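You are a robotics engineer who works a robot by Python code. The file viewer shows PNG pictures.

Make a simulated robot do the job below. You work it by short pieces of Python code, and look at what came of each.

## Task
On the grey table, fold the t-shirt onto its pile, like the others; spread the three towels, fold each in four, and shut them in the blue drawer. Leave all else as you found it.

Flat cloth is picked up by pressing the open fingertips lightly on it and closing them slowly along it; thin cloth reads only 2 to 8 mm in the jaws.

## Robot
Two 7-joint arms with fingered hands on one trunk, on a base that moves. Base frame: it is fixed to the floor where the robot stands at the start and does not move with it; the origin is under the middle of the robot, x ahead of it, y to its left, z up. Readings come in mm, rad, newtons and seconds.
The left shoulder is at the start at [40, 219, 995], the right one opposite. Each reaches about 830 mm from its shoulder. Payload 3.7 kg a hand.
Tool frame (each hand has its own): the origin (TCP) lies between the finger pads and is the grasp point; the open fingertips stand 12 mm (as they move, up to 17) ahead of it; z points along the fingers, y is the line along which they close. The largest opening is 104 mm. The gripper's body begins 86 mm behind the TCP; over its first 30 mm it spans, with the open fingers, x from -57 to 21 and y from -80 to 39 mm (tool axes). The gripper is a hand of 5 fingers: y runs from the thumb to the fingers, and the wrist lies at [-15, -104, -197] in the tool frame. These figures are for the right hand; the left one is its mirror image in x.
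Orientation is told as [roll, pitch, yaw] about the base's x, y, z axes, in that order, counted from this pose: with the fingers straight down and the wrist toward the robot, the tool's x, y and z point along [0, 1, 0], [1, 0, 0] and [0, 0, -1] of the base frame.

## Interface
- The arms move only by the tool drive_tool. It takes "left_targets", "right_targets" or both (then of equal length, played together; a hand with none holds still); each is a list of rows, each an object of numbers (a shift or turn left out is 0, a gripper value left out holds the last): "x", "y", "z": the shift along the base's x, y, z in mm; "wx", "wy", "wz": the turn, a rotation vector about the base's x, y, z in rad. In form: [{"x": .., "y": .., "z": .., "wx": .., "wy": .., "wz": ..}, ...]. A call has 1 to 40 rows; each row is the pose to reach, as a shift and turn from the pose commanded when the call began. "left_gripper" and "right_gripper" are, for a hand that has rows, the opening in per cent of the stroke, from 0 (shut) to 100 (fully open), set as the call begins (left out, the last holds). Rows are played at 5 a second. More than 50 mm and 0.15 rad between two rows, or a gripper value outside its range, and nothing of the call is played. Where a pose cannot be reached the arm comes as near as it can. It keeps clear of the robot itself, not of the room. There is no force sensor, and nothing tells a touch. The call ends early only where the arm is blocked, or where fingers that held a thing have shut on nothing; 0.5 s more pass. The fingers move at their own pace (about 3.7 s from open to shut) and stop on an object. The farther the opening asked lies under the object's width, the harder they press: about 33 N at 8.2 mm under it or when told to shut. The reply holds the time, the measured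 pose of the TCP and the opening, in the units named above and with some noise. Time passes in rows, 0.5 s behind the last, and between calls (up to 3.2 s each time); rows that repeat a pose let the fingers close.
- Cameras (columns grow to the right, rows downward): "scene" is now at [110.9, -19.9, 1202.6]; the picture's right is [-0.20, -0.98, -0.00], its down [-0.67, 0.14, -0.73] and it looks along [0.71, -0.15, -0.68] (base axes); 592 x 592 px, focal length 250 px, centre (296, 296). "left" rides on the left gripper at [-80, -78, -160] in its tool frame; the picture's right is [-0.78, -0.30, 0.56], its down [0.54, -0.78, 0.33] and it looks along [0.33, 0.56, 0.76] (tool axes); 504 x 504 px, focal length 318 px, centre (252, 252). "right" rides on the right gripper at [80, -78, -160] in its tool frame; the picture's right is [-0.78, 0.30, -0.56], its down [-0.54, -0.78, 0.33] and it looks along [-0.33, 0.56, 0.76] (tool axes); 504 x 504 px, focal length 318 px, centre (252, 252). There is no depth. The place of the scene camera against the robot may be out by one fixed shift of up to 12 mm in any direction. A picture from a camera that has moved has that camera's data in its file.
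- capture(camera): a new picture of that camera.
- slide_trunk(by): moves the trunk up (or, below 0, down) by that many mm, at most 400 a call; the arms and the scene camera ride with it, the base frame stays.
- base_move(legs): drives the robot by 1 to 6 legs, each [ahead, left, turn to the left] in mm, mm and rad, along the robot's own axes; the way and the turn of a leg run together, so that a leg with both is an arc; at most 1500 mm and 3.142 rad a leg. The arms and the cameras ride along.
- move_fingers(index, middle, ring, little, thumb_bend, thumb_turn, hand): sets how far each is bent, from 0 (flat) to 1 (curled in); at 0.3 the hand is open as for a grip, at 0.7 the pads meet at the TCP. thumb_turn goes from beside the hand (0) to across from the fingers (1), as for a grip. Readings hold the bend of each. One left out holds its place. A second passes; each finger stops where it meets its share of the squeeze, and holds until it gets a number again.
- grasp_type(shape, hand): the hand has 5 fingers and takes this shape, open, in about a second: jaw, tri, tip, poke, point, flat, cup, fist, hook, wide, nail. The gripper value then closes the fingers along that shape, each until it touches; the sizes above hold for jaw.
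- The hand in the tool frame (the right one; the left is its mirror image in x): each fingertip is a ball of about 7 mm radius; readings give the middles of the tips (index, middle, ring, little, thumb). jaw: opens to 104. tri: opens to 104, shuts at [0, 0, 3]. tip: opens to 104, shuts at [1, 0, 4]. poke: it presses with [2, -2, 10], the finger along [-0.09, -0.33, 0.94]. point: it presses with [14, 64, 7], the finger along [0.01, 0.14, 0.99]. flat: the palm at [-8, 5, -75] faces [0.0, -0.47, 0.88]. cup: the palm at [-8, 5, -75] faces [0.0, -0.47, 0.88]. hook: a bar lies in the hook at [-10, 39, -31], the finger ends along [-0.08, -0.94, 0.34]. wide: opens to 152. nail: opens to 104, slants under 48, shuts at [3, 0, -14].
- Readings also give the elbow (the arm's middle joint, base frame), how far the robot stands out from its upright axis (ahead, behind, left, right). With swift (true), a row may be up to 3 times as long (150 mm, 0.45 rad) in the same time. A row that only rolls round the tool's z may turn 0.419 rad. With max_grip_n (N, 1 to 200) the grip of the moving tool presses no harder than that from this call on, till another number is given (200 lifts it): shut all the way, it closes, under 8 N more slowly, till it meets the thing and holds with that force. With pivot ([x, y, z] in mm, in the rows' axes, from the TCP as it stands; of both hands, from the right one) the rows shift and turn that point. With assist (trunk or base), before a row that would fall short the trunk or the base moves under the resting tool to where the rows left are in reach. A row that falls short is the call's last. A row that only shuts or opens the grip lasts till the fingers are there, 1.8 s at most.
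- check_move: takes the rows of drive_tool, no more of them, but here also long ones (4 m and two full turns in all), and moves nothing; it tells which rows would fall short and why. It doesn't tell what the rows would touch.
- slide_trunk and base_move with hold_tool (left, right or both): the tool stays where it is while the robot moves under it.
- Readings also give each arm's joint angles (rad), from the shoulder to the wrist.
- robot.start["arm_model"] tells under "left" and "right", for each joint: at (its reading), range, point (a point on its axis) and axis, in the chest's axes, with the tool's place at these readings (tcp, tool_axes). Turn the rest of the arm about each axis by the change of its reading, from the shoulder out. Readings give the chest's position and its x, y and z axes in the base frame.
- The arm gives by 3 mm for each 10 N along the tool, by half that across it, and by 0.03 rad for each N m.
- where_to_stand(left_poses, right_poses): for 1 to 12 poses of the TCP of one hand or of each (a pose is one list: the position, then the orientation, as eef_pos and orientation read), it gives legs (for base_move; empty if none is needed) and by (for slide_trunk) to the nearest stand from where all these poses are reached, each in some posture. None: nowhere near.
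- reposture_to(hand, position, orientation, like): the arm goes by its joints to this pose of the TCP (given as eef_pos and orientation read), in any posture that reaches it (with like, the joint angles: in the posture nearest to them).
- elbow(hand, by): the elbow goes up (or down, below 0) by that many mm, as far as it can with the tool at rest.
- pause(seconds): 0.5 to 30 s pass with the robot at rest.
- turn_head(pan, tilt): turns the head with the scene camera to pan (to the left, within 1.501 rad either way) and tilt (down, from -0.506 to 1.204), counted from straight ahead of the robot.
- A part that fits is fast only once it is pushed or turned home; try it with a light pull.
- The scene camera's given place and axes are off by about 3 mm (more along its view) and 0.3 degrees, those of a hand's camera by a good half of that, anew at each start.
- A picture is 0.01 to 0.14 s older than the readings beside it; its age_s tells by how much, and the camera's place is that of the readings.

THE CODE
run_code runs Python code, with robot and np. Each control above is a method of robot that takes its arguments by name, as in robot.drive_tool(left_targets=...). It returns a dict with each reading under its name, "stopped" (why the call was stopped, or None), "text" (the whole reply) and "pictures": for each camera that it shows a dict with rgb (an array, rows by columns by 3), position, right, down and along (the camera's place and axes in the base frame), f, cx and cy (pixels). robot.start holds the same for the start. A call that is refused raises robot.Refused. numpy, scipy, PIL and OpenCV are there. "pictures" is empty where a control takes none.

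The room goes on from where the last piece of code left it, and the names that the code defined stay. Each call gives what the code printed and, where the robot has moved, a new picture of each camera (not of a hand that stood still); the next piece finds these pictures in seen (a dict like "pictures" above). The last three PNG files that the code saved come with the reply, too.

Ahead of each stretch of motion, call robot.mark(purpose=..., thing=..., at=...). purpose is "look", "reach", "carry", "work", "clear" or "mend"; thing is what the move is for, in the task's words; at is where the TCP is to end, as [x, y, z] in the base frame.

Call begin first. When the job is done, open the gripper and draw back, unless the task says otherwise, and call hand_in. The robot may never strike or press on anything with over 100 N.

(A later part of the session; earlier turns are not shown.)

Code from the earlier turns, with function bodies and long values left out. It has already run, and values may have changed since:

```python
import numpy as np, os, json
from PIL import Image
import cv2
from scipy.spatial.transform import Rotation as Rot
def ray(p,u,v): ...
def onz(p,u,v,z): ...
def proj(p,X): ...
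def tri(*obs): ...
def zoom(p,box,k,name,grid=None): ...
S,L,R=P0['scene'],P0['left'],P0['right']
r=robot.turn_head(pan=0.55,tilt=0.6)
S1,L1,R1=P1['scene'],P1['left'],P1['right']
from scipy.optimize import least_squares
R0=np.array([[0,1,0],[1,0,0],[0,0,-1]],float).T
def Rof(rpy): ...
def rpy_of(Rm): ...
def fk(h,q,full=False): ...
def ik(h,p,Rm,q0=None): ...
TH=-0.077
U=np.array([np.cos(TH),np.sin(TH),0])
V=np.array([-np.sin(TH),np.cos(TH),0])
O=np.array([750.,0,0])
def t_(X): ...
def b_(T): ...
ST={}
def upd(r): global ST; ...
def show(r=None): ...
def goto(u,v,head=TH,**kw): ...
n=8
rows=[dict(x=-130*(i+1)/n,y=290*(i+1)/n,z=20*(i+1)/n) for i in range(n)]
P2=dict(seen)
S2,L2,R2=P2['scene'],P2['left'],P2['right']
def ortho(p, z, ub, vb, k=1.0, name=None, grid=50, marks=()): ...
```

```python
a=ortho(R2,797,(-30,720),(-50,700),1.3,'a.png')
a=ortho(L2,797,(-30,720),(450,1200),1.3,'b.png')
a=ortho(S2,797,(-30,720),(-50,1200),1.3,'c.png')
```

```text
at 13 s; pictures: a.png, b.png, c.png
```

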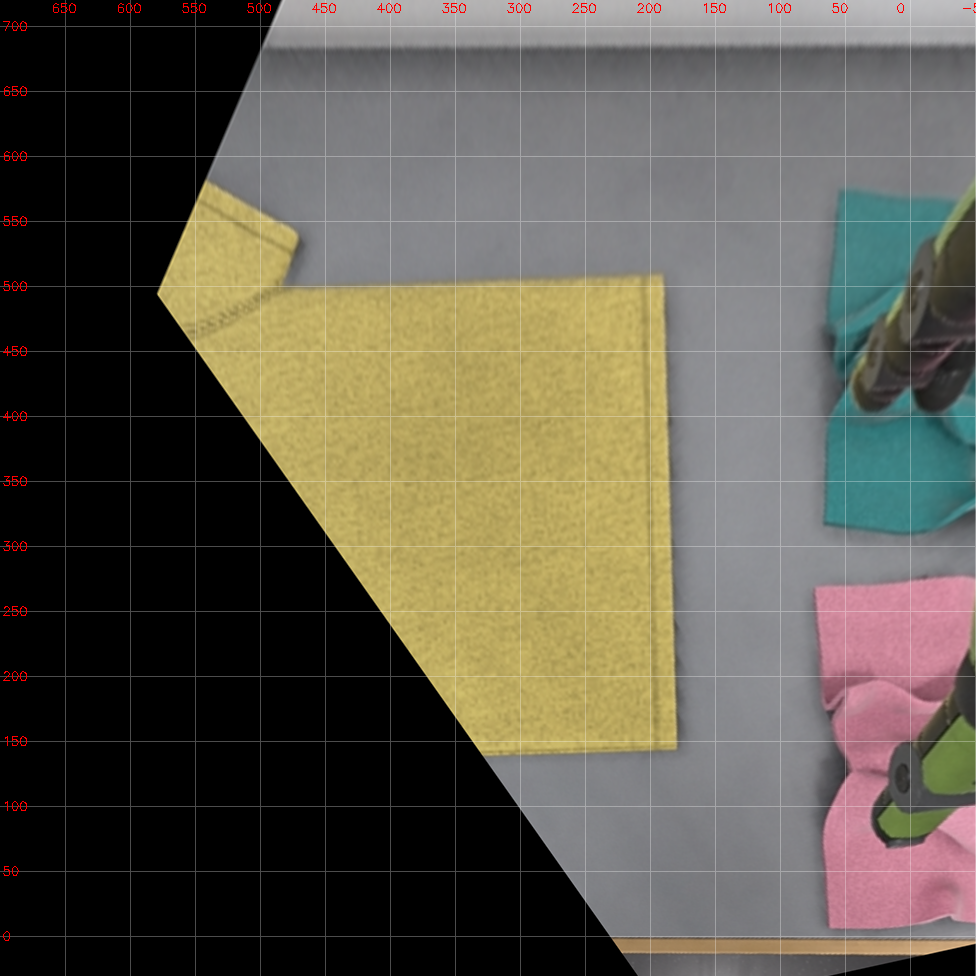

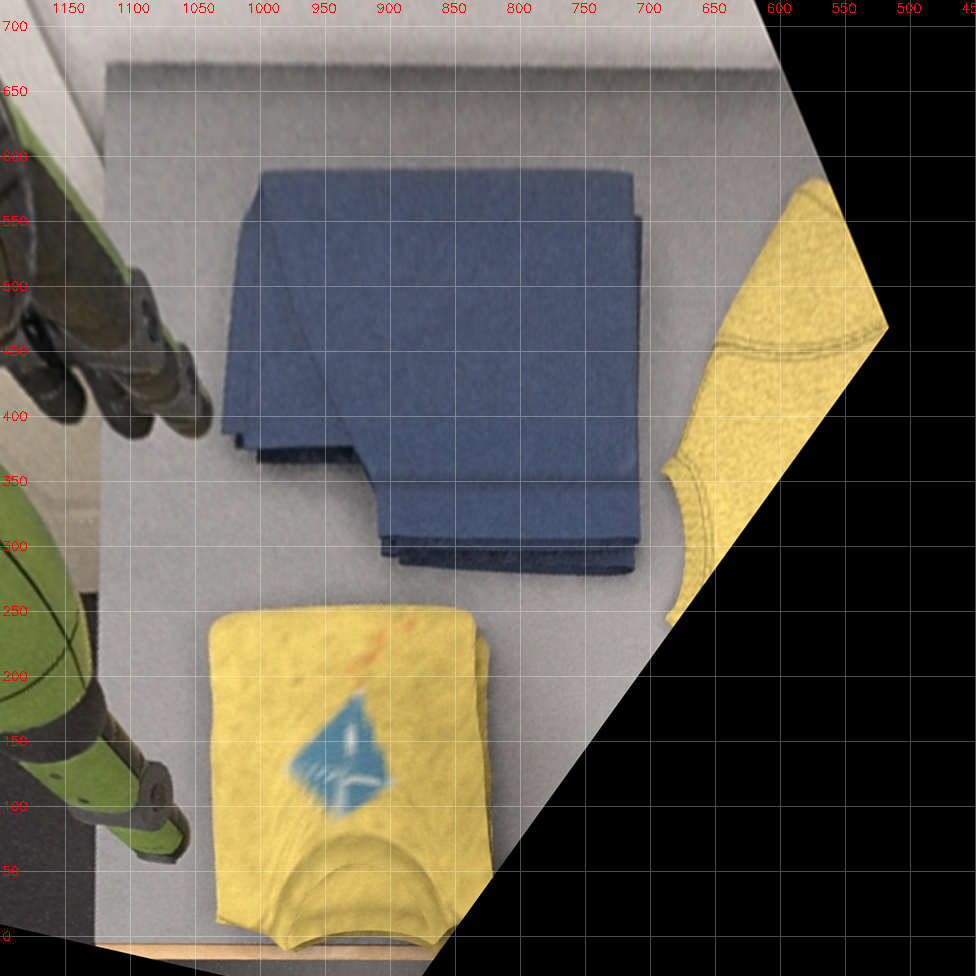

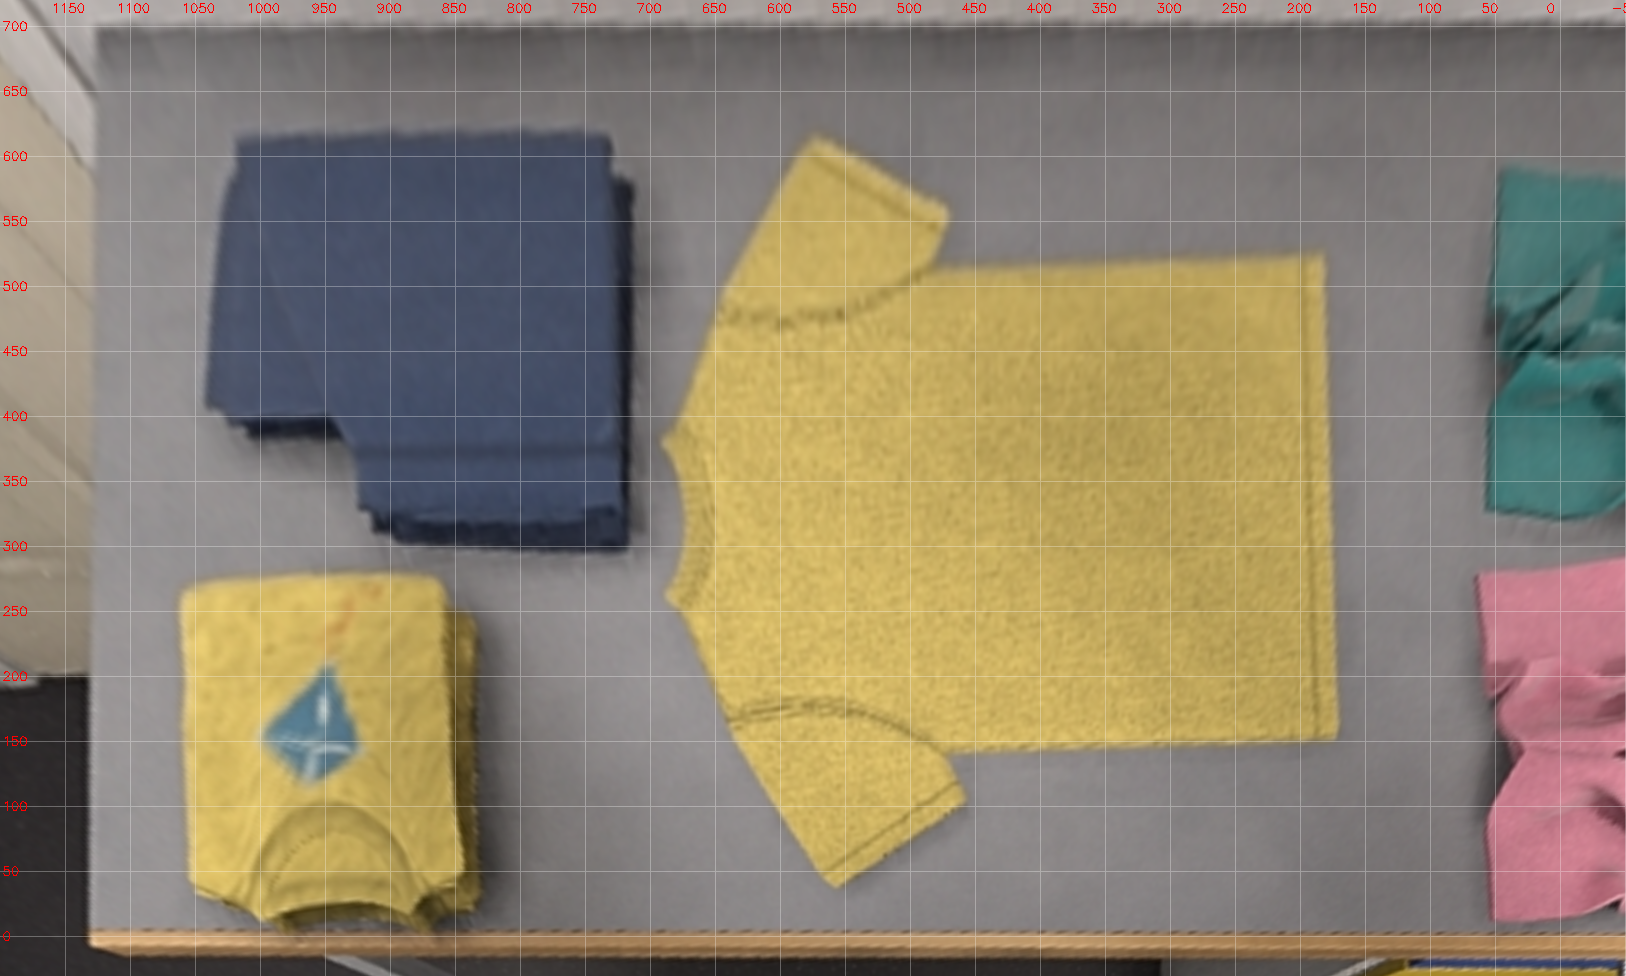

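```python
views=dict(S=S,S1=S1,S2=S2,L=L,L1=L1,L2=L2,R=R,R1=R1,R2=R2)
heads=dict(S=0,S1=0,S2=-0.08)
pts={
'tbl':dict(S2=(191,226),L2=(190,170),S1=(278.5,233.5)),
'tfl':dict(S2=(76,374),L2=(289,502.5),S1=(197,270)),
'hf':dict(S2=(417.5,273.5),R2=(210,156),L1=(219,82),S=(202,188)),
'hn':dict(S2=(444,369.5),R2=(118,325),L1=(258,179),L=(166,96),S=(189,229),S1=(378.3,322)),
'pfl':dict(S2=(516,435),R2=(146,468),L1=(340,197),L=(263,88),S=(221.3,247.7),S1=(397,356)),
'pbl':dict(S2=(473,335),R2=(213,289),L1=(286,106),S=(224.5,209.5),S1=(414.5,315.5)),
'tel':dict(S2=(467,320),R2=(228,266),L1=(282,90),S=(228,204),S1=(420,311)),
'slv':dict(S2=(338.5,261),R2=(85,42),L1=(143,140),S=(135,188)),
'c1':dict(S2=(264,315),L2=(496,167)),'c2':dict(S2=(272,288),L2=(437,121)),
'pfr':dict(S=(311,240),R1=(145,132),S1=(492,394)),
'ufr':dict(S=(395.5,231),R=(356,162),R1=(262,222)),
'ufl':dict(R=(219,12),R1=(160,128),S=(311.7,234.3),S1=(495,390)),
}
names=list(pts)
def adj(p,dt,dr):
    M=np.stack([p['right'],p['down'],p['along']],1)@Rot.from_rotvec(dr).as_matrix()
    q=dict(p);q['position']=p['position']+dt;q['right'],q['down'],q['along']=M.T;return q
hv=['L','L1','L2','R','R1','R2']
def cams(x):
    out={}
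    for k in('S','S1','S2'):
        out[k]=adj(views[k],Rot.from_euler('z',heads[k]).apply(x[0:3]),x[3:6])
    for i,k in enumerate(hv):
        g={'L':0,'L1':0,'L2':1,'R':2,'R1':2,'R2':2}[k]
        out[k]=adj(views[k],x[7+6*g:10+6*g],x[10+6*g:13+6*g])
    return out
def res(x):
    c=cams(x);o=[x[0:3]/7,x[3:6]/.004]
    for g in range(3): o+=[x[7+6*g:10+6*g]/2.5,x[10+6*g:13+6*g]/.005]
    for i,n in enumerate(names):
        X=x[25+3*i:28+3*i]
        o.append([(X[2]-x[6]-(0 if n[0]=='t' and n!='tel' else 3))/1.5])
        for k,uv in pts[n].items(): o.append((proj(c[k],X)-uv)/.8)
    return np.concatenate(o)
x0=np.zeros(25+3*len(names));x0[6]=797
for i,n in enumerate(names):
    k=list(pts[n])[0];x0[25+3*i:28+3*i]=onz(views[k],*pts[n][k],797)
sol=least_squares(res,x0,loss='soft_l1');x=sol.x
print(x[:7].round(4),x[7:25].round(3),np.abs(sol.fun).max())
for i,n in enumerate(names): print(n,t_(x[25+3*i:28+3*i]).round(1))
SC=x[:6].copy()
def sc(p=None):
    p=seen['scene'] if p is None else p
    return adj(p,Rot.from_euler('z',ST['robot x, y, heading'][2]).apply(SC[:3]),SC[3:])
ZT=x[6]
a=ortho(sc(S2),ZT+2,(-30,720),(50,1180),1.3,'a.png')
print('kite tip',t_(tri((sc(S2),180,317.5),(L2,355,295))[0]),'kite',t_(tri((sc(S2),158.7,343),(L2,380,370))[0]),'collar',t_(tri((sc(S2),167.5,380),(L2,496,431))[0]))
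```

```text
[-2.900700e+00 -1.109000e-01 -1.194920e+01 -0.000000e+00 -2.300000e-03
  4.200000e-03  7.965957e+02] [ 2.017e+00  3.780e-01 -2.090e-01  4.000e-03  5.000e-03 -5.000e-03
 -5.430e-01 -1.397e+00  1.809e+00  2.000e-03  2.000e-03 -1.000e-03
 -6.890e-01  9.680e-01 -4.960e-01 -2.000e-03 -4.000e-03  1.000e-03] 3.6922288995805275
tbl [ 675.4 1117.4  796.4]
tfl [  -5.8 1126.3  796.4]
hf [500.6 192.4 799.4]
hn [140.7 182.9 798.8]
pfl [  4.9  64.7 800.5]
pbl [260.7  76.6 799.8]
tel [314.   68.8 798.3]
slv [532.  469.8 800.6]
c1 [244.5 684.6 799.9]
c2 [358.2 688.  799.3]
pfr [  15.  -196.4  799.8]
ufr [  30.4 -469.8  800. ]
ufl [  45.1 -205.3  799.6]
kite tip [179.06143337 916.08851269 830.8       ] kite [ 86.8840074  931.74425099 836.6       ] collar [ -1.55457752 863.84000445 830.        ]
at 13 s; pictures: a.png
```

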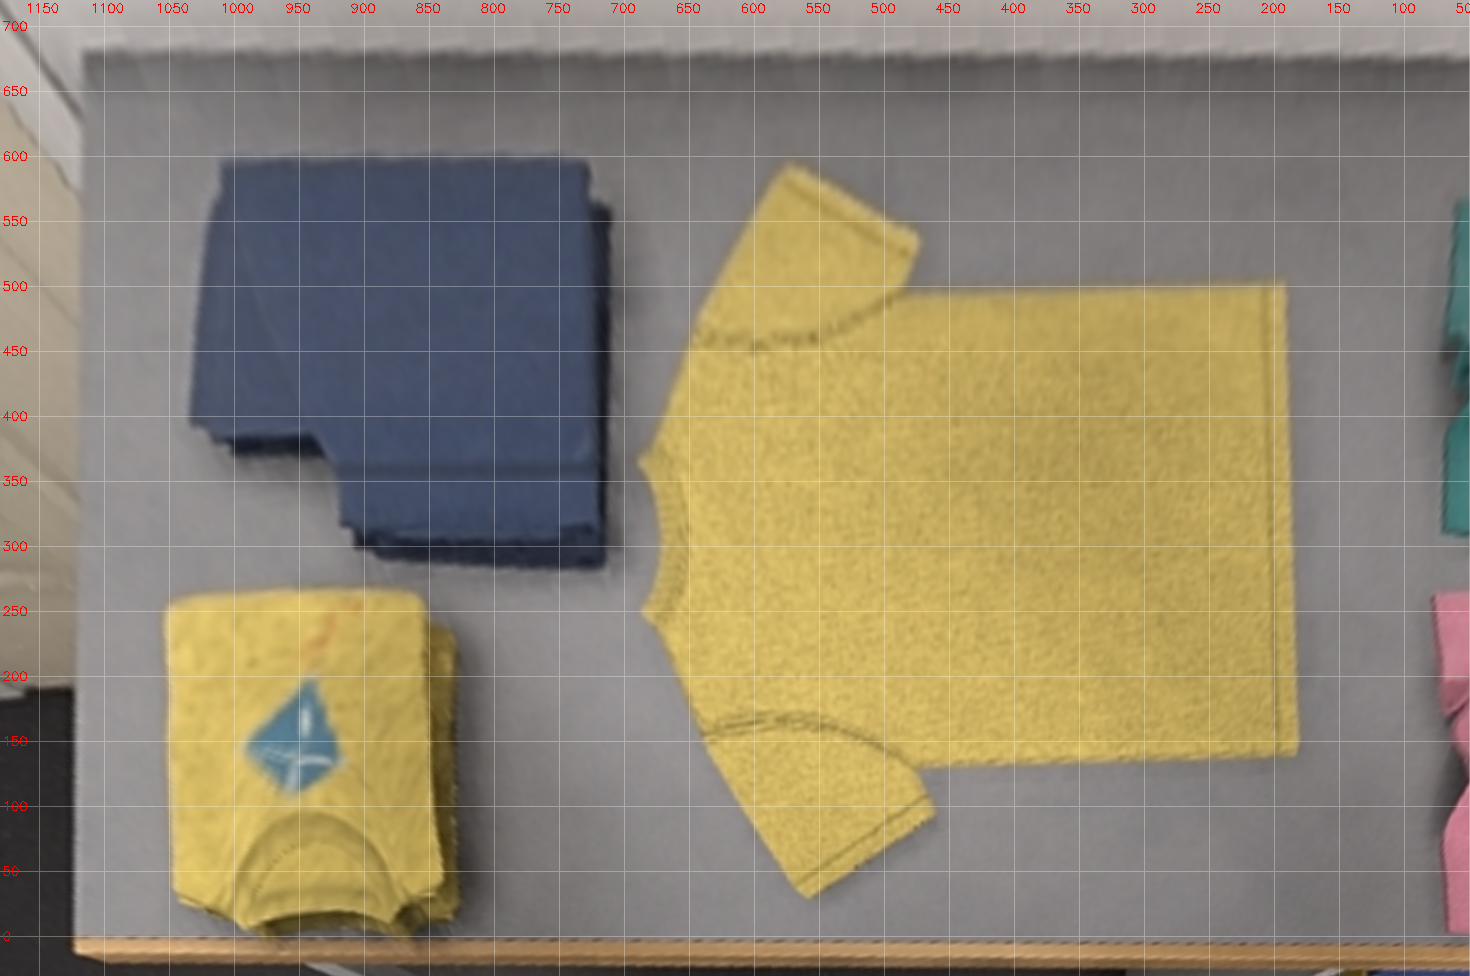

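```python
from scipy.interpolate import PchipInterpolator
from scipy.spatial.transform import Slerp
RT=Rot.from_euler('z',TH).as_matrix()
def ori(yaw=0,pitch=0,roll=0,lean=None):
    # table-frame orientation (deg); lean = extra rotation vector (deg) in table axes
    M=Rot.from_euler('xyz',np.radians([roll,pitch,yaw])).as_matrix()
    if lean is not None: M=Rot.from_rotvec(np.radians(lean)).as_matrix()@M
    return RT@M@R0
CMD={}
def sync(hs=('left','right')):
    for h in hs: CMD[h]=(np.array(ST[h+'_eef_pos'],float),Rof(ST[h+'_orientation']))
def cur(h): return t_(CMD[h][0])
def plan(W,speed=150,wspeed=0.6,n=None,ease=True):
    # W: hand -> list of (table pos, R or None); all hands same number of waypoints
    hs=list(W);m=len(W[hs[0]]);P={};Q={}
    for h in hs:
        P[h]=[CMD[h][0]];Q[h]=[CMD[h][1]]
        for p,Rm in W[h]:
            P[h].append(b_(p));Q[h].append(Q[h][-1] if Rm is None else Rm)
        P[h]=np.array(P[h])
    sp=np.broadcast_to(speed,(m,))
    dt=[max(max(np.linalg.norm(P[h][i+1]-P[h][i])/sp[i],Rot.from_matrix(Q[h][i+1]@Q[h][i].T).magnitude()/wspeed,1e-3) for h in hs) for i in range(m)]
    T=np.r_[0,np.cumsum(dt)]
    N=n or max(1,int(np.ceil(T[-1]*5)))
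    while True:
        s=np.arange(1,N+1)/N
        if ease and N>3: s=0.6*s+0.4*(0.5-0.5*np.cos(np.pi*s))
        tt=np.clip(s*T[-1],0,T[-1]);out={};ok=True
        for h in hs:
            pp=PchipInterpolator(T,P[h])(tt);qq=Slerp(T,Rot.from_matrix(np.array(Q[h])))(tt).as_matrix()
            out[h]=list(zip(pp,qq))
            prev=CMD[h]
            for a in out[h]:
                if np.linalg.norm(a[0]-prev[0])>49 or Rot.from_matrix(a[1]@prev[1].T).magnitude()>0.147: ok=False
                prev=a
        if ok: return out
        N+=1
def torows(h,seq,base=None):
    p0,Q0=base or CMD[h];rows=[]
    for p,Q in seq:
        d=p-p0;w=Rot.from_matrix(Q@Q0.T).as_rotvec()
        rows.append(dict(x=float(d[0]),y=float(d[1]),z=float(d[2]),wx=float(w[0]),wy=float(w[1]),wz=float(w[2])))
    return rows
def play(out,grip=None,**kw):
    N=len(next(iter(out.values())));i=0
    while i<N:
        j=min(N,i+40);a=dict(kw)
        for h in out:
            a[h+'_targets']=torows(h,out[h][i:j])
            if grip and i==0 and h in grip: a[h+'_gripper']=grip[h]
        r=upd(robot.drive_tool(**a))
        if r['stopped']:
            print('STOPPED',r['stopped']);print(r['text'][:600]);sync(list(out));return r
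        for h in out: CMD[h]=out[h][j-1]
        i=j
    for h in out:
        e=np.array(ST[h+'_eef_pos'])-CMD[h][0];w=Rot.from_matrix(Rof(ST[h+'_orientation'])@CMD[h][1].T).as_rotvec()
        print(h,'at',t_(ST[h+'_eef_pos']).round(1),'err',(RT.T@e).round(1),'werr',(RT.T@w).round(3),'open',ST[h+'_opening'],'rows',N)
    extra=[l for l in r['text'].split('\n') if not any(l.startswith(k) for k in('left_','right_','time_s','trunk','robot x','stands','chest','head'))]
    if extra: print(extra)
    return r
def move(W,grip=None,speed=150,wspeed=0.6,n=None,ease=True,**kw): return play(plan(W,speed,wspeed,n,ease),grip,**kw)
def check(W,**kw):
    out=plan(W,**kw);a={}
    for h in out:
        seq=out[h];idx=np.unique(np.linspace(0,len(seq)-1,min(40,len(seq))).round().astype(int))
        a[h+'_targets']=torows(h,[seq[i] for i in idx])
    r=robot.check_move(**a);print(len(seq),r['text'] if 'text' in r else r);return r
def tips(h):
    return t_(np.array(ST[h+'_eef_pos'])+np.array(ST[h+'_fingertips'])@Rof(ST[h+'_orientation']).T)
def mark(p,t,T): robot.mark(purpose=p,thing=t,at=[float(a) for a in b_(T).round()])
sync()
W=dict(left=[([62,548,900],ori(0)),([62,548,835],None),([62,548,812],None),([200,548,960],None),([360,548,820],ori(0,25))],
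       right=[([165,207,900],ori(0)),([165,207,835],None),([165,207,812],None),([220,207,870],None),([280,207,820],ori(0,25))])
r=check(W)
```

```text
31 left hand would fall short: row 30, 31 (row 30: the arm is stretched; short by 14.0 mm and 0.017 rad; no clear posture reaches the last pose from here; it does with the base 100.0 mm ahead and 0.0 to the left; it does with the tool turned by [-0.035, -0.524, 0.0] rad about the base axes; with assist the robot looks for a place from which the rows are in reach)
left fingertips at the last pose, as now bent (base frame): [[1202.0, 509.0, 793.0], [1204.0, 526.0, 791.0], [1207.0, 543.0, 795.0], [1214.0, 557.0, 813.0], [1097.0, 523.0, 843.0]]
right fingertips at the last pose, as now bent (base frame): [[1096.0, 187.0, 794.0], [1095.0, 170.0, 792.0], [1095.0, 153.0, 796.0], [1100.0, 137.0, 814.0], [990.0, 189.0, 844.0]]
at 13 s; pictures: scene
```

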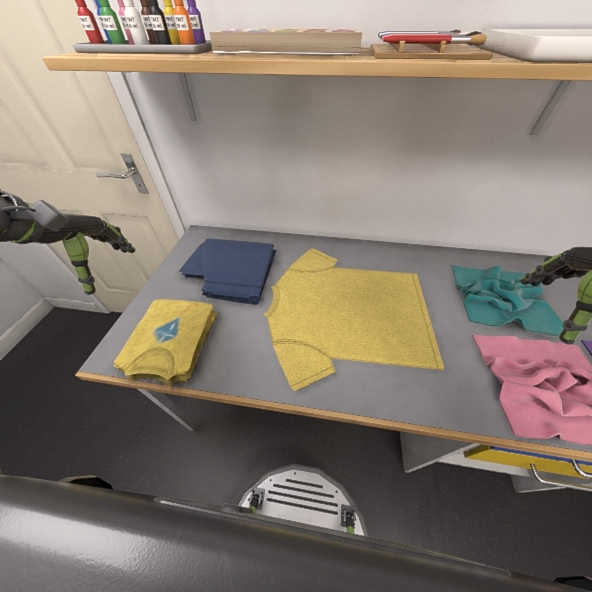

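```python
mark("reach","t-shirt",[63,552,815])
upd(robot.slide_trunk(by=-90));sync()
r=move(dict(left=[([70,640,900],ori(0)),([63,552,830],None)],right=[([150,195,900],ori(0)),([166,212,830],None)]),grip=dict(left=32,right=32),speed=170)
show();print(ST['left_fingertips'],ST['right_fingertips'],ST['left_bend']);print(tips('left').round(1),tips('right').round(1))
```

```text
left at [ 64.9 552.2 828.9] err [ 1.9  0.2 -1.1] werr [ 0.    -0.004  0.002] open 32.2 rows 13
right at [164.9 211.4 830.3] err [-1.1 -0.6  0.3] werr [-0.004  0.003  0.002] open 33.3 rows 13
["left joints allow a turn about the tool's z of: [4.538, -0.175]", "right joints allow a turn about the tool's z of: [5.585, -0.524]"]
t 18.6 stopped None base [491.2, 529.4, -0.08] chest z 1134.7
left T [ 64.9 552.2 828.9] rpy [0.0, -0.004, -0.075] open 32.2 jaw q [0.857, 0.471, -1.33, 2.29, 0.325, -1.864, 1.447] elb [-36. 851. 948.]
right T [164.9 211.4 830.3] rpy [-0.004, 0.003, -0.075] open 33.3 jaw q [0.503, 1.063, -0.646, 2.061, -2.443, 1.234, -2.36] elb [-167.   15.  999.]
[[-5.6, 24.5, 3.7], [11.0, 24.6, 4.2], [27.0, 23.7, -0.4], [42.4, 26.9, -11.7], [0.0, -24.2, 3.8]] [[6.8, 23.3, 4.8], [-11.0, 23.7, 3.6], [-26.8, 23.8, 0.0], [-41.6, 25.9, -12.1], [-0.5, -24.6, 2.9]] [0.57, 0.57, 0.57, 0.57, 0.58, 1.0]
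[[ 89.4 546.7 825.3]
 [ 89.5 563.3 824.8]
 [ 88.6 579.3 829.4]
 [ 91.7 594.7 840.7]
 [ 40.7 552.2 825. ]] [[188.2 218.2 825.4]
 [188.6 200.4 826.7]
 [188.8 184.7 830.3]
 [190.9 169.9 842.5]
 [140.3 210.9 827.5]]
at 19 s; pictures: scene, right, left
```

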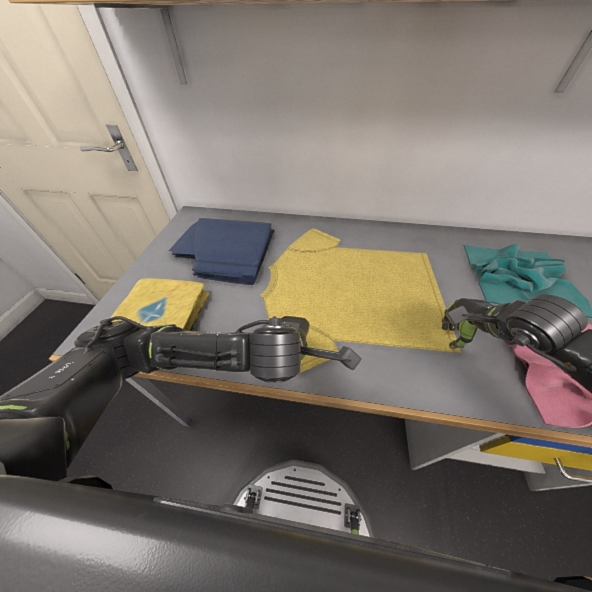

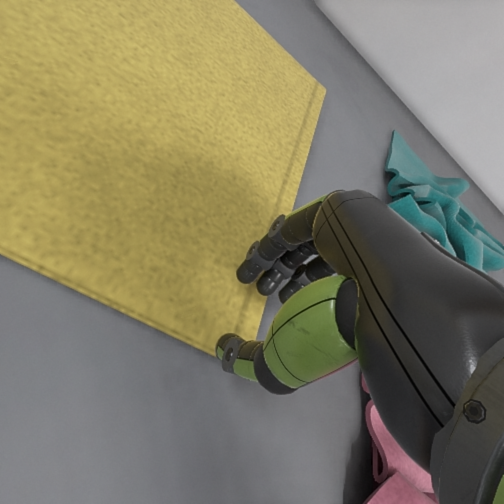

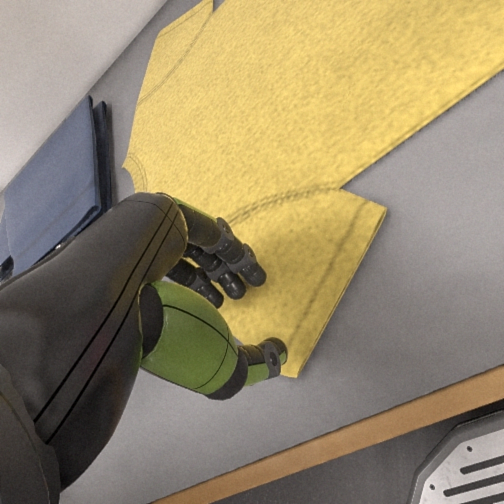

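```python
def hortho(h,z=799,rad=120,k=3,name=None,c=None,p=None):
    c=t_(ST[h+'_eef_pos']) if c is None else c
    ortho(p or seen[h],z,(c[0]-rad,c[0]+rad),(c[1]-rad,c[1]+rad),k,name or h+'.png',grid=20,marks=tips(h))
hortho('left');hortho('right')
print(t_(tri((seen['left'],386,208),(sc(S2),336,372))[0]),t_(tri((seen['right'],326,89),(R2,210,156))[0]))
```

```text
[ 83.35588764 461.3791456  820.3       ] [504.58838962 192.48526453 801.1       ]
at 19 s; pictures: left.png, right.png
```

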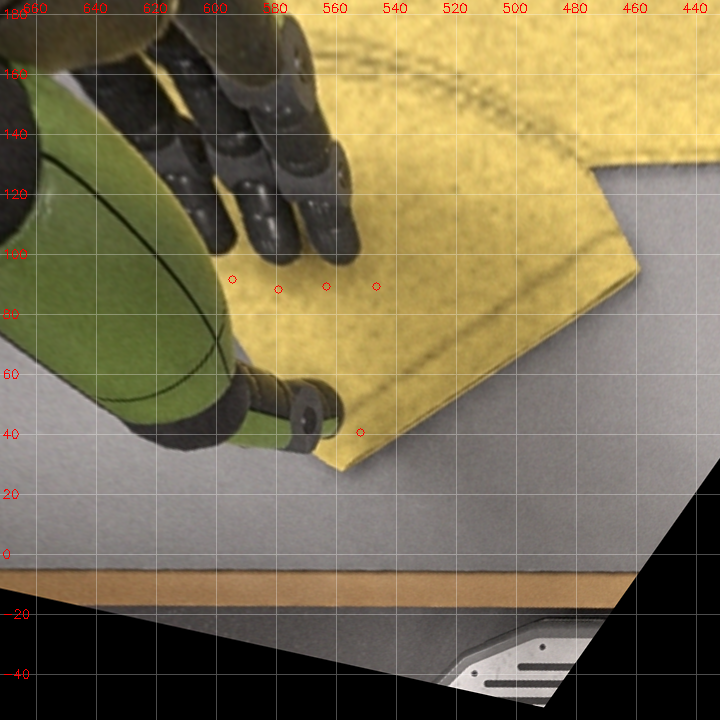

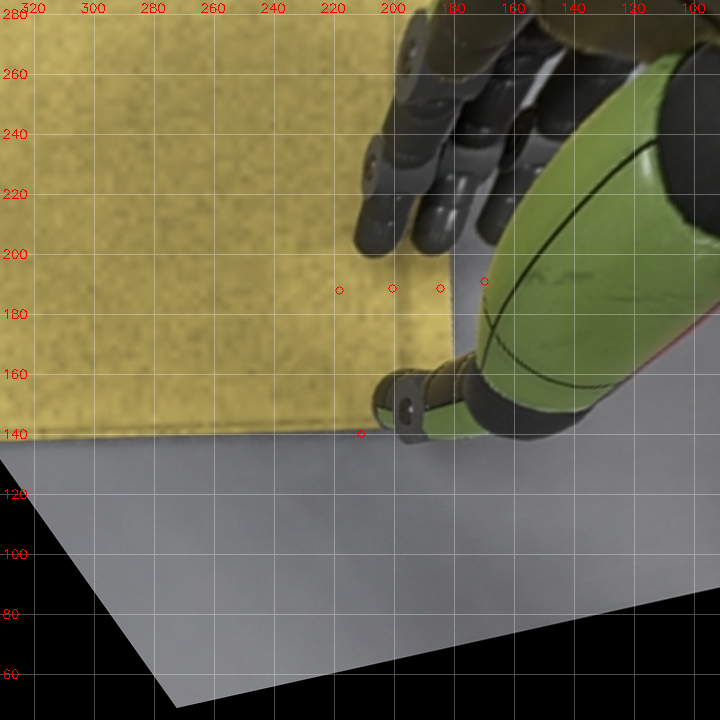

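```python
r=move(dict(left=[([61,553,808],None)],right=[([171,208,808],None)]),speed=30)
print(ST['left_fingertips'],ST['right_fingertips']);print(tips('left').round(1),tips('right').round(1))
def tipzoom(name='z.png',hs=('left','right'),k=3):
    ims=[]
    for h in hs:
        box=(150,200,370,420) if h=='left' else (134,200,354,420)
        ims.append(np.array(Image.fromarray(seen[h]['rgb']).crop(box).resize((220*k,220*k),Image.BICUBIC)))
    Image.fromarray(np.hstack(ims)).save(name)
```

```text
left at [ 63.3 552.8 811.2] err [ 2.3 -0.2  3.2] werr [-0.005 -0.007  0.002] open 32.8 rows 4
right at [170.5 208.2 811.2] err [-0.5  0.2  3.2] werr [-0.003 -0.002  0.004] open 33.7 rows 4
["left joints allow a turn about the tool's z of: [4.538, -1.222]", "right joints allow a turn about the tool's z of: [5.585, -0.349]"]
[[-5.6, 24.5, 3.7], [11.0, 24.6, 4.2], [27.0, 23.7, -0.4], [42.4, 26.9, -11.7], [0.0, -24.2, 3.8]] [[6.2, 21.6, 4.0], [-10.7, 22.9, 3.8], [-26.8, 23.8, 0.0], [-41.6, 25.9, -12.1], [-0.5, -24.6, 2.9]]
[[ 87.8 547.2 807.7]
 [ 87.9 563.8 807.1]
 [ 86.9 579.9 811.6]
 [ 90.  595.3 822.9]
 [ 39.1 552.7 807.2]] [[192.1 214.5 807.2]
 [193.4 197.6 807.5]
 [194.4 181.5 811.3]
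 [196.5 166.8 823.5]
 [145.9 207.6 808.3]]
at 20 s; pictures: scene, right, left
```

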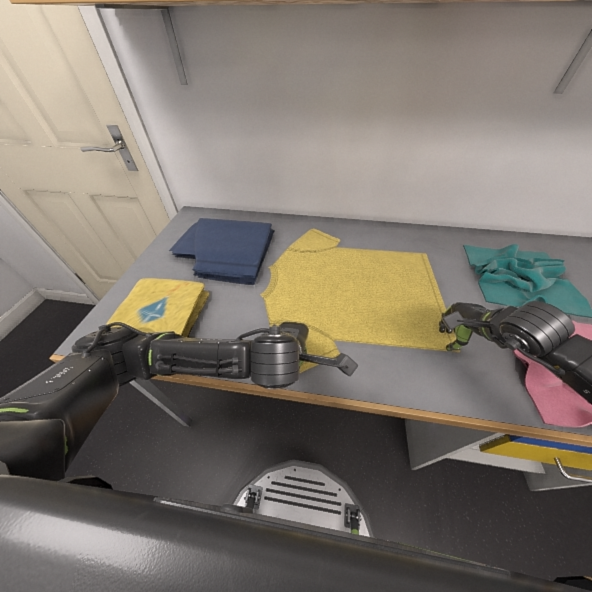

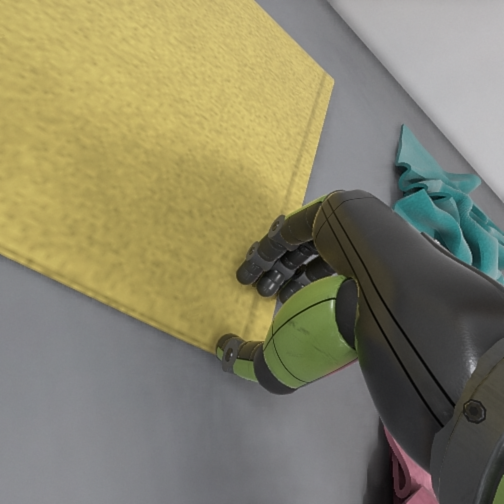

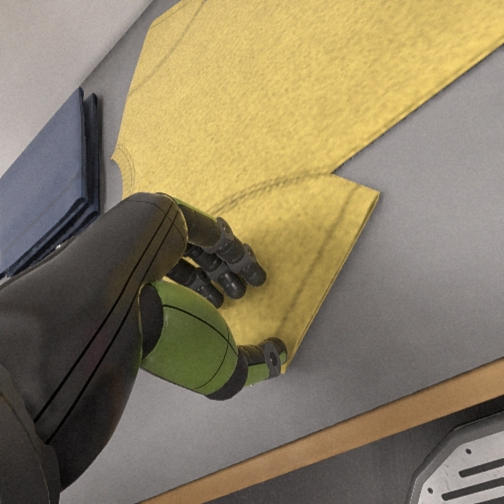

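```python
def pinch(D,n=6,hold=3,**kw):
    out={}
    for h,d in D.items():
        p,Q=CMD[h];d=RT@np.array(d,float)
        out[h]=[(p+d*min(1,(i+1)/n),Q) for i in range(n+hold)]
    return play(out,grip={h:0 for h in D},**kw)
r=pinch(dict(left=[11,0,1],right=[11,0,1]),n=5,hold=4)
print(ST['left_fingertips'],ST['right_fingertips']);tipzoom()
```

```text
left at [ 73.  552.5 811. ] err [ 1.  -0.5  2. ] werr [-0.003 -0.005  0.002] open 0.0 rows 9
right at [181.8 208.6 812.1] err [-0.2  0.6  3.1] werr [-0.003 -0.     0.004] open 0.0 rows 9
["left joints allow a turn about the tool's z of: [4.538, -0.349]", "right joints allow a turn about the tool's z of: [5.585, -0.349]"]
[[-6.9, 2.8, 3.3], [8.9, -0.1, 4.0], [27.4, 0.8, 1.3], [42.8, 1.4, -11.7], [0.7, -7.6, 3.5]] [[5.7, 4.7, 5.7], [-10.1, 3.3, 4.1], [-28.5, -0.7, 0.7], [-42.0, 1.4, -11.7], [-0.9, -8.5, 4.8]]
at 22 s; pictures: scene, right, left, z.png
```

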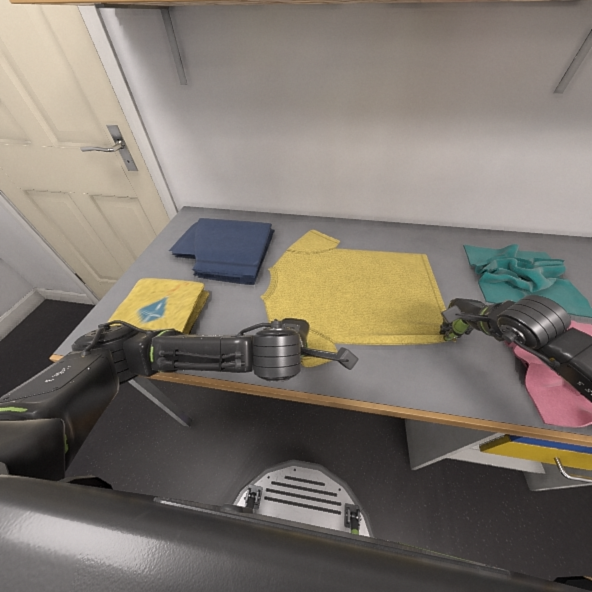

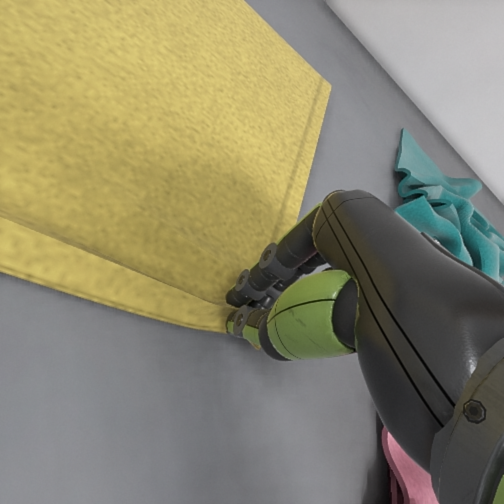

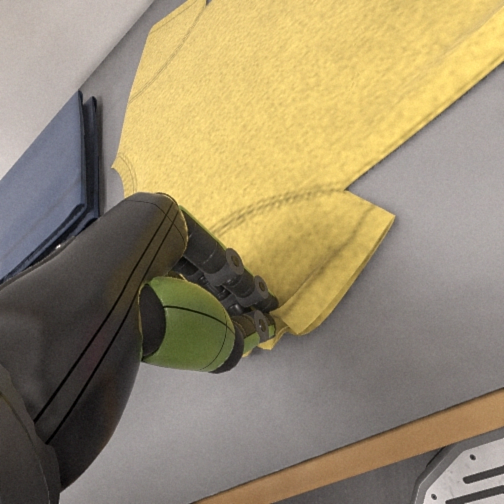

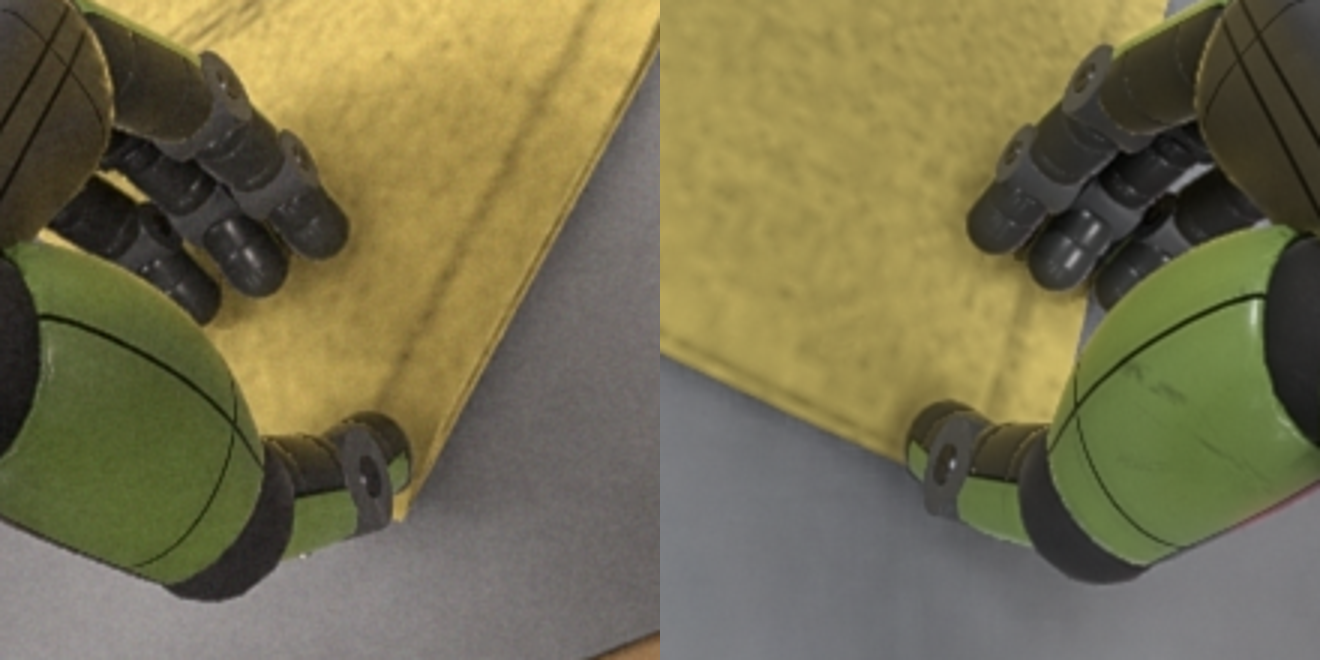

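```python
mark("work","t-shirt",[346,557,822])
r=move(dict(left=[([90,553,865],None),([140,554,905],None),([200,555,920],ori(0,8))],right=[([186,208,830],None),([200,208,846],None),([222,209,852],ori(0,8))]),speed=90)
```

```text
left at [201.5 555.1 918.4] err [ 1.5  0.1 -1.6] werr [ 0.    -0.004  0.004] open 0.0 rows 11
right at [221.3 208.6 852.4] err [-0.7 -0.4  0.4] werr [-0.     0.001  0.002] open 0.0 rows 11
["left joints allow a turn about the tool's z of: [2.618, -2.269]", "right joints allow a turn about the tool's z of: [2.618, -0.349]"]
at 26 s; pictures: scene, right, left
```

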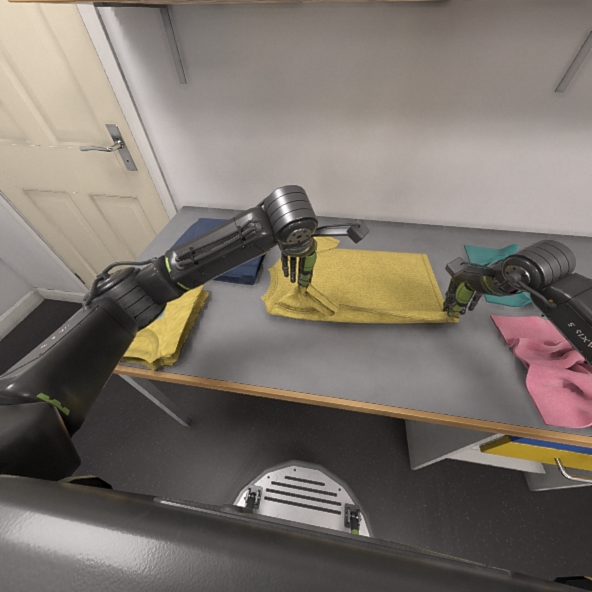

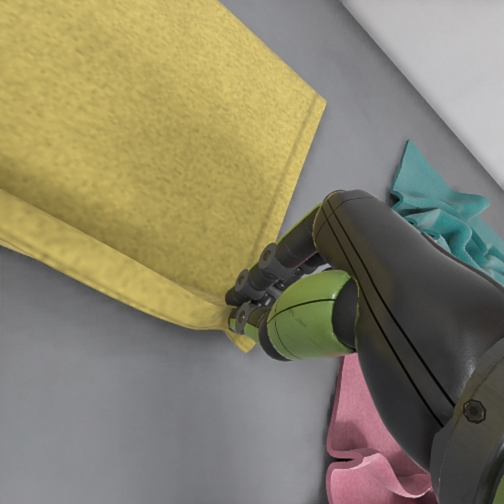

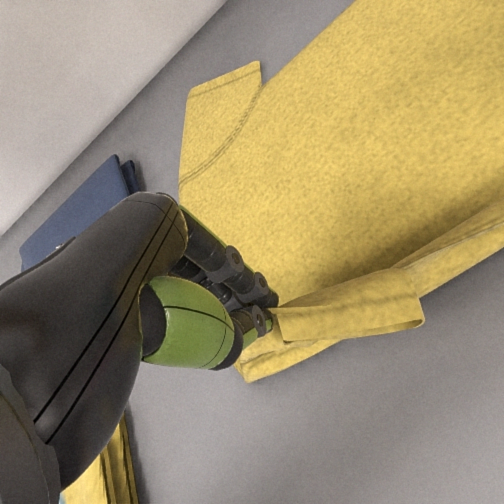

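```python
zoom(seen['scene'],(240,220,490,350),6,'a.png',20)
zoom(seen['left'],(200,180,504,420),4,'b.png',20)
zoom(seen['right'],(0,170,320,400),4,'c.png',20)
```

```text
at 26 s; pictures: a.png, b.png, c.png
```

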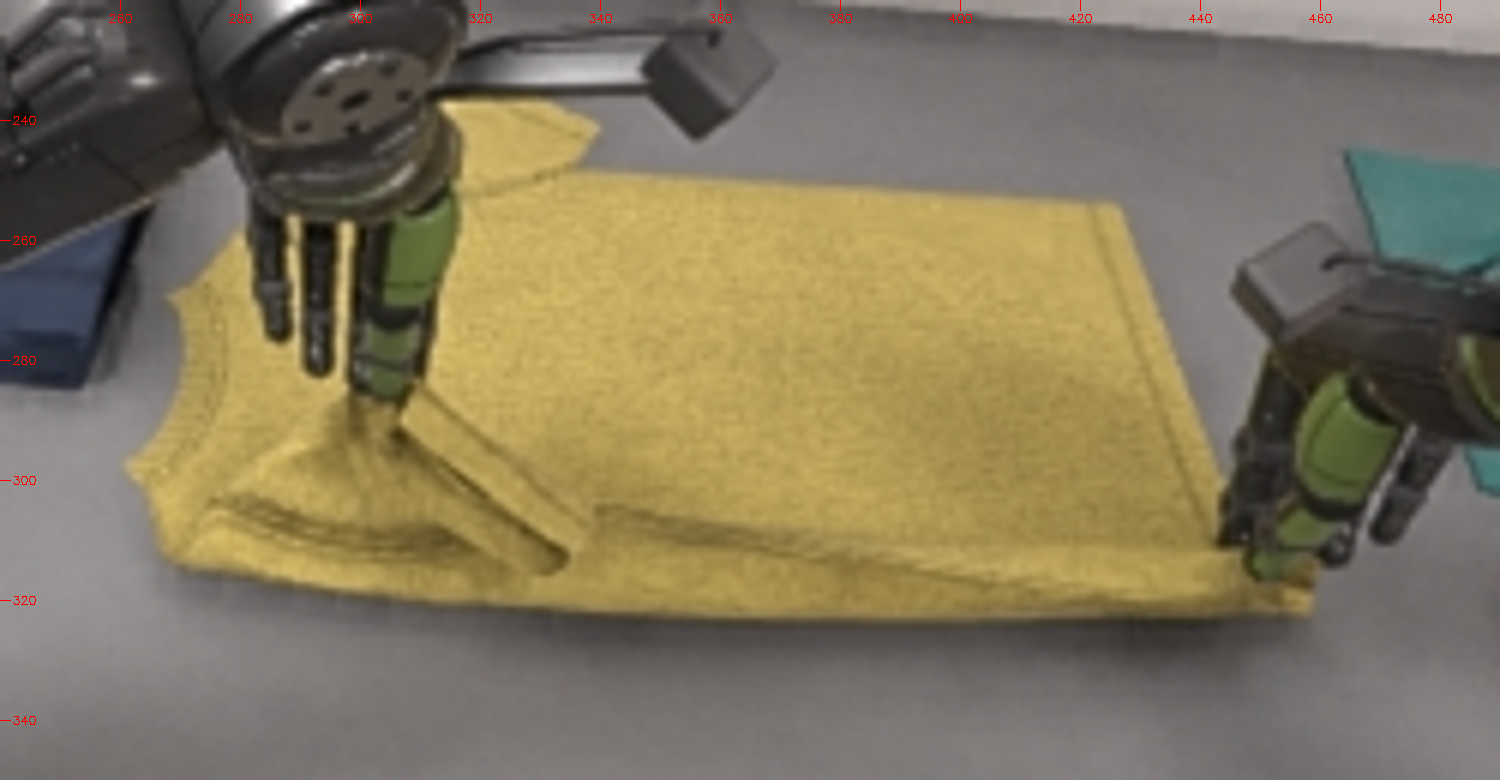

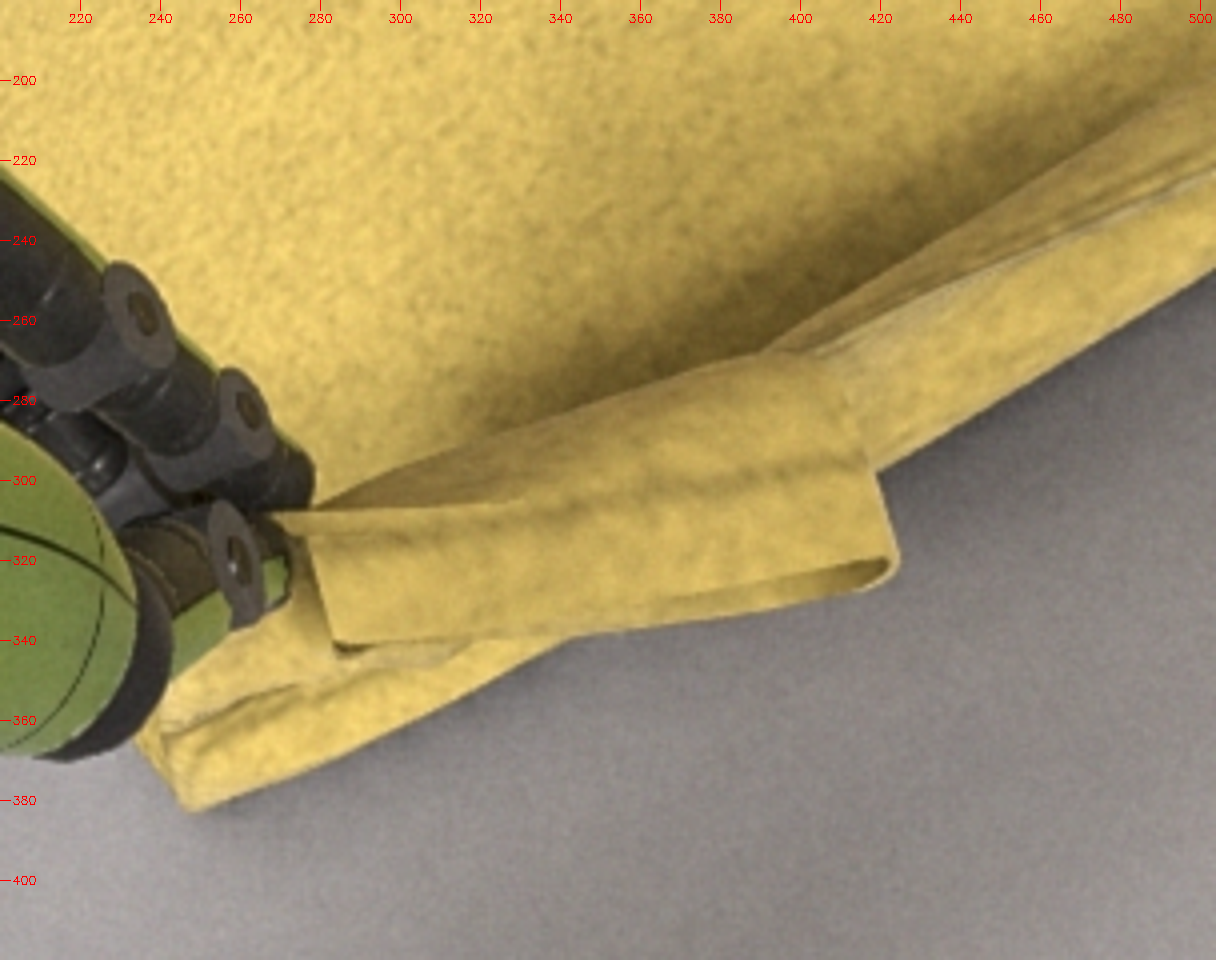

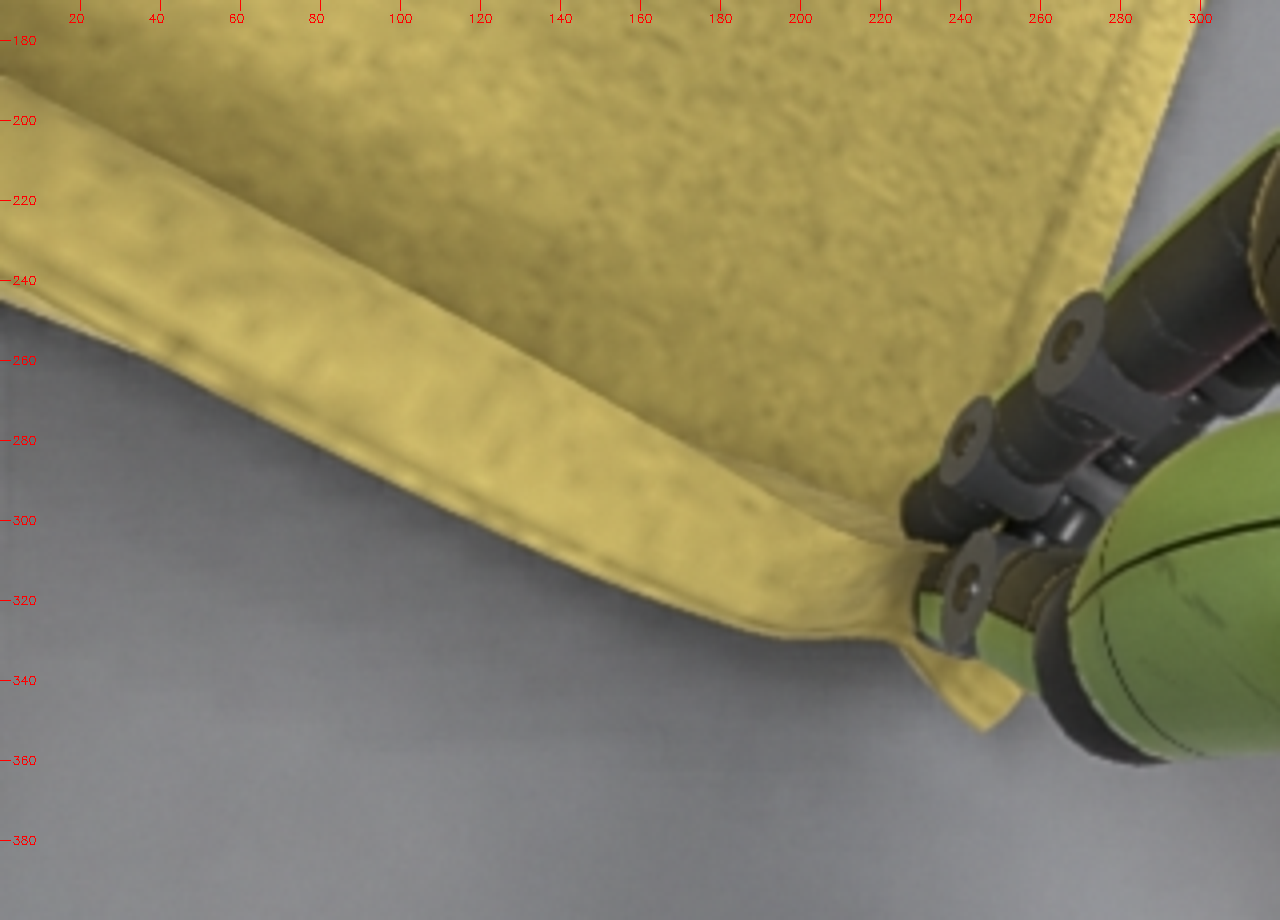

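```python
r=move(dict(left=[([265,556,905],ori(0,14)),([320,557,862],ori(0,20)),([344,557,826],ori(0,25))],right=[([242,209,848],ori(0,14)),([258,210,837],ori(0,20)),([267,210,825],ori(0,25))]),speed=80)
def cap(c='scene'):
    r=robot.capture(camera=c);p=r['pictures'][c]
    return sc(p) if c=='scene' else p
ortho(cap(),803,(100,620),(120,740),2,'a.png')
```

```text
left at [344.6 557.4 829.1] err [0.6 0.4 3.1] werr [-0.    -0.014  0.   ] open 0.0 rows 12
right at [266.6 209.  824.9] err [-0.4 -1.  -0.1] werr [-0.001 -0.     0.002] open 0.0 rows 12
['left hand out of reach, approached as far as the arm can: row 12 (row 12: the arm is stretched; short by 5.0 mm and 0.017 rad)', "left joints allow a turn about the tool's z of: [0.175, 0.0]", "right joints allow a turn about the tool's z of: [1.571, -0.175]"]
at 30 s; pictures: scene, right, left, a.png
```

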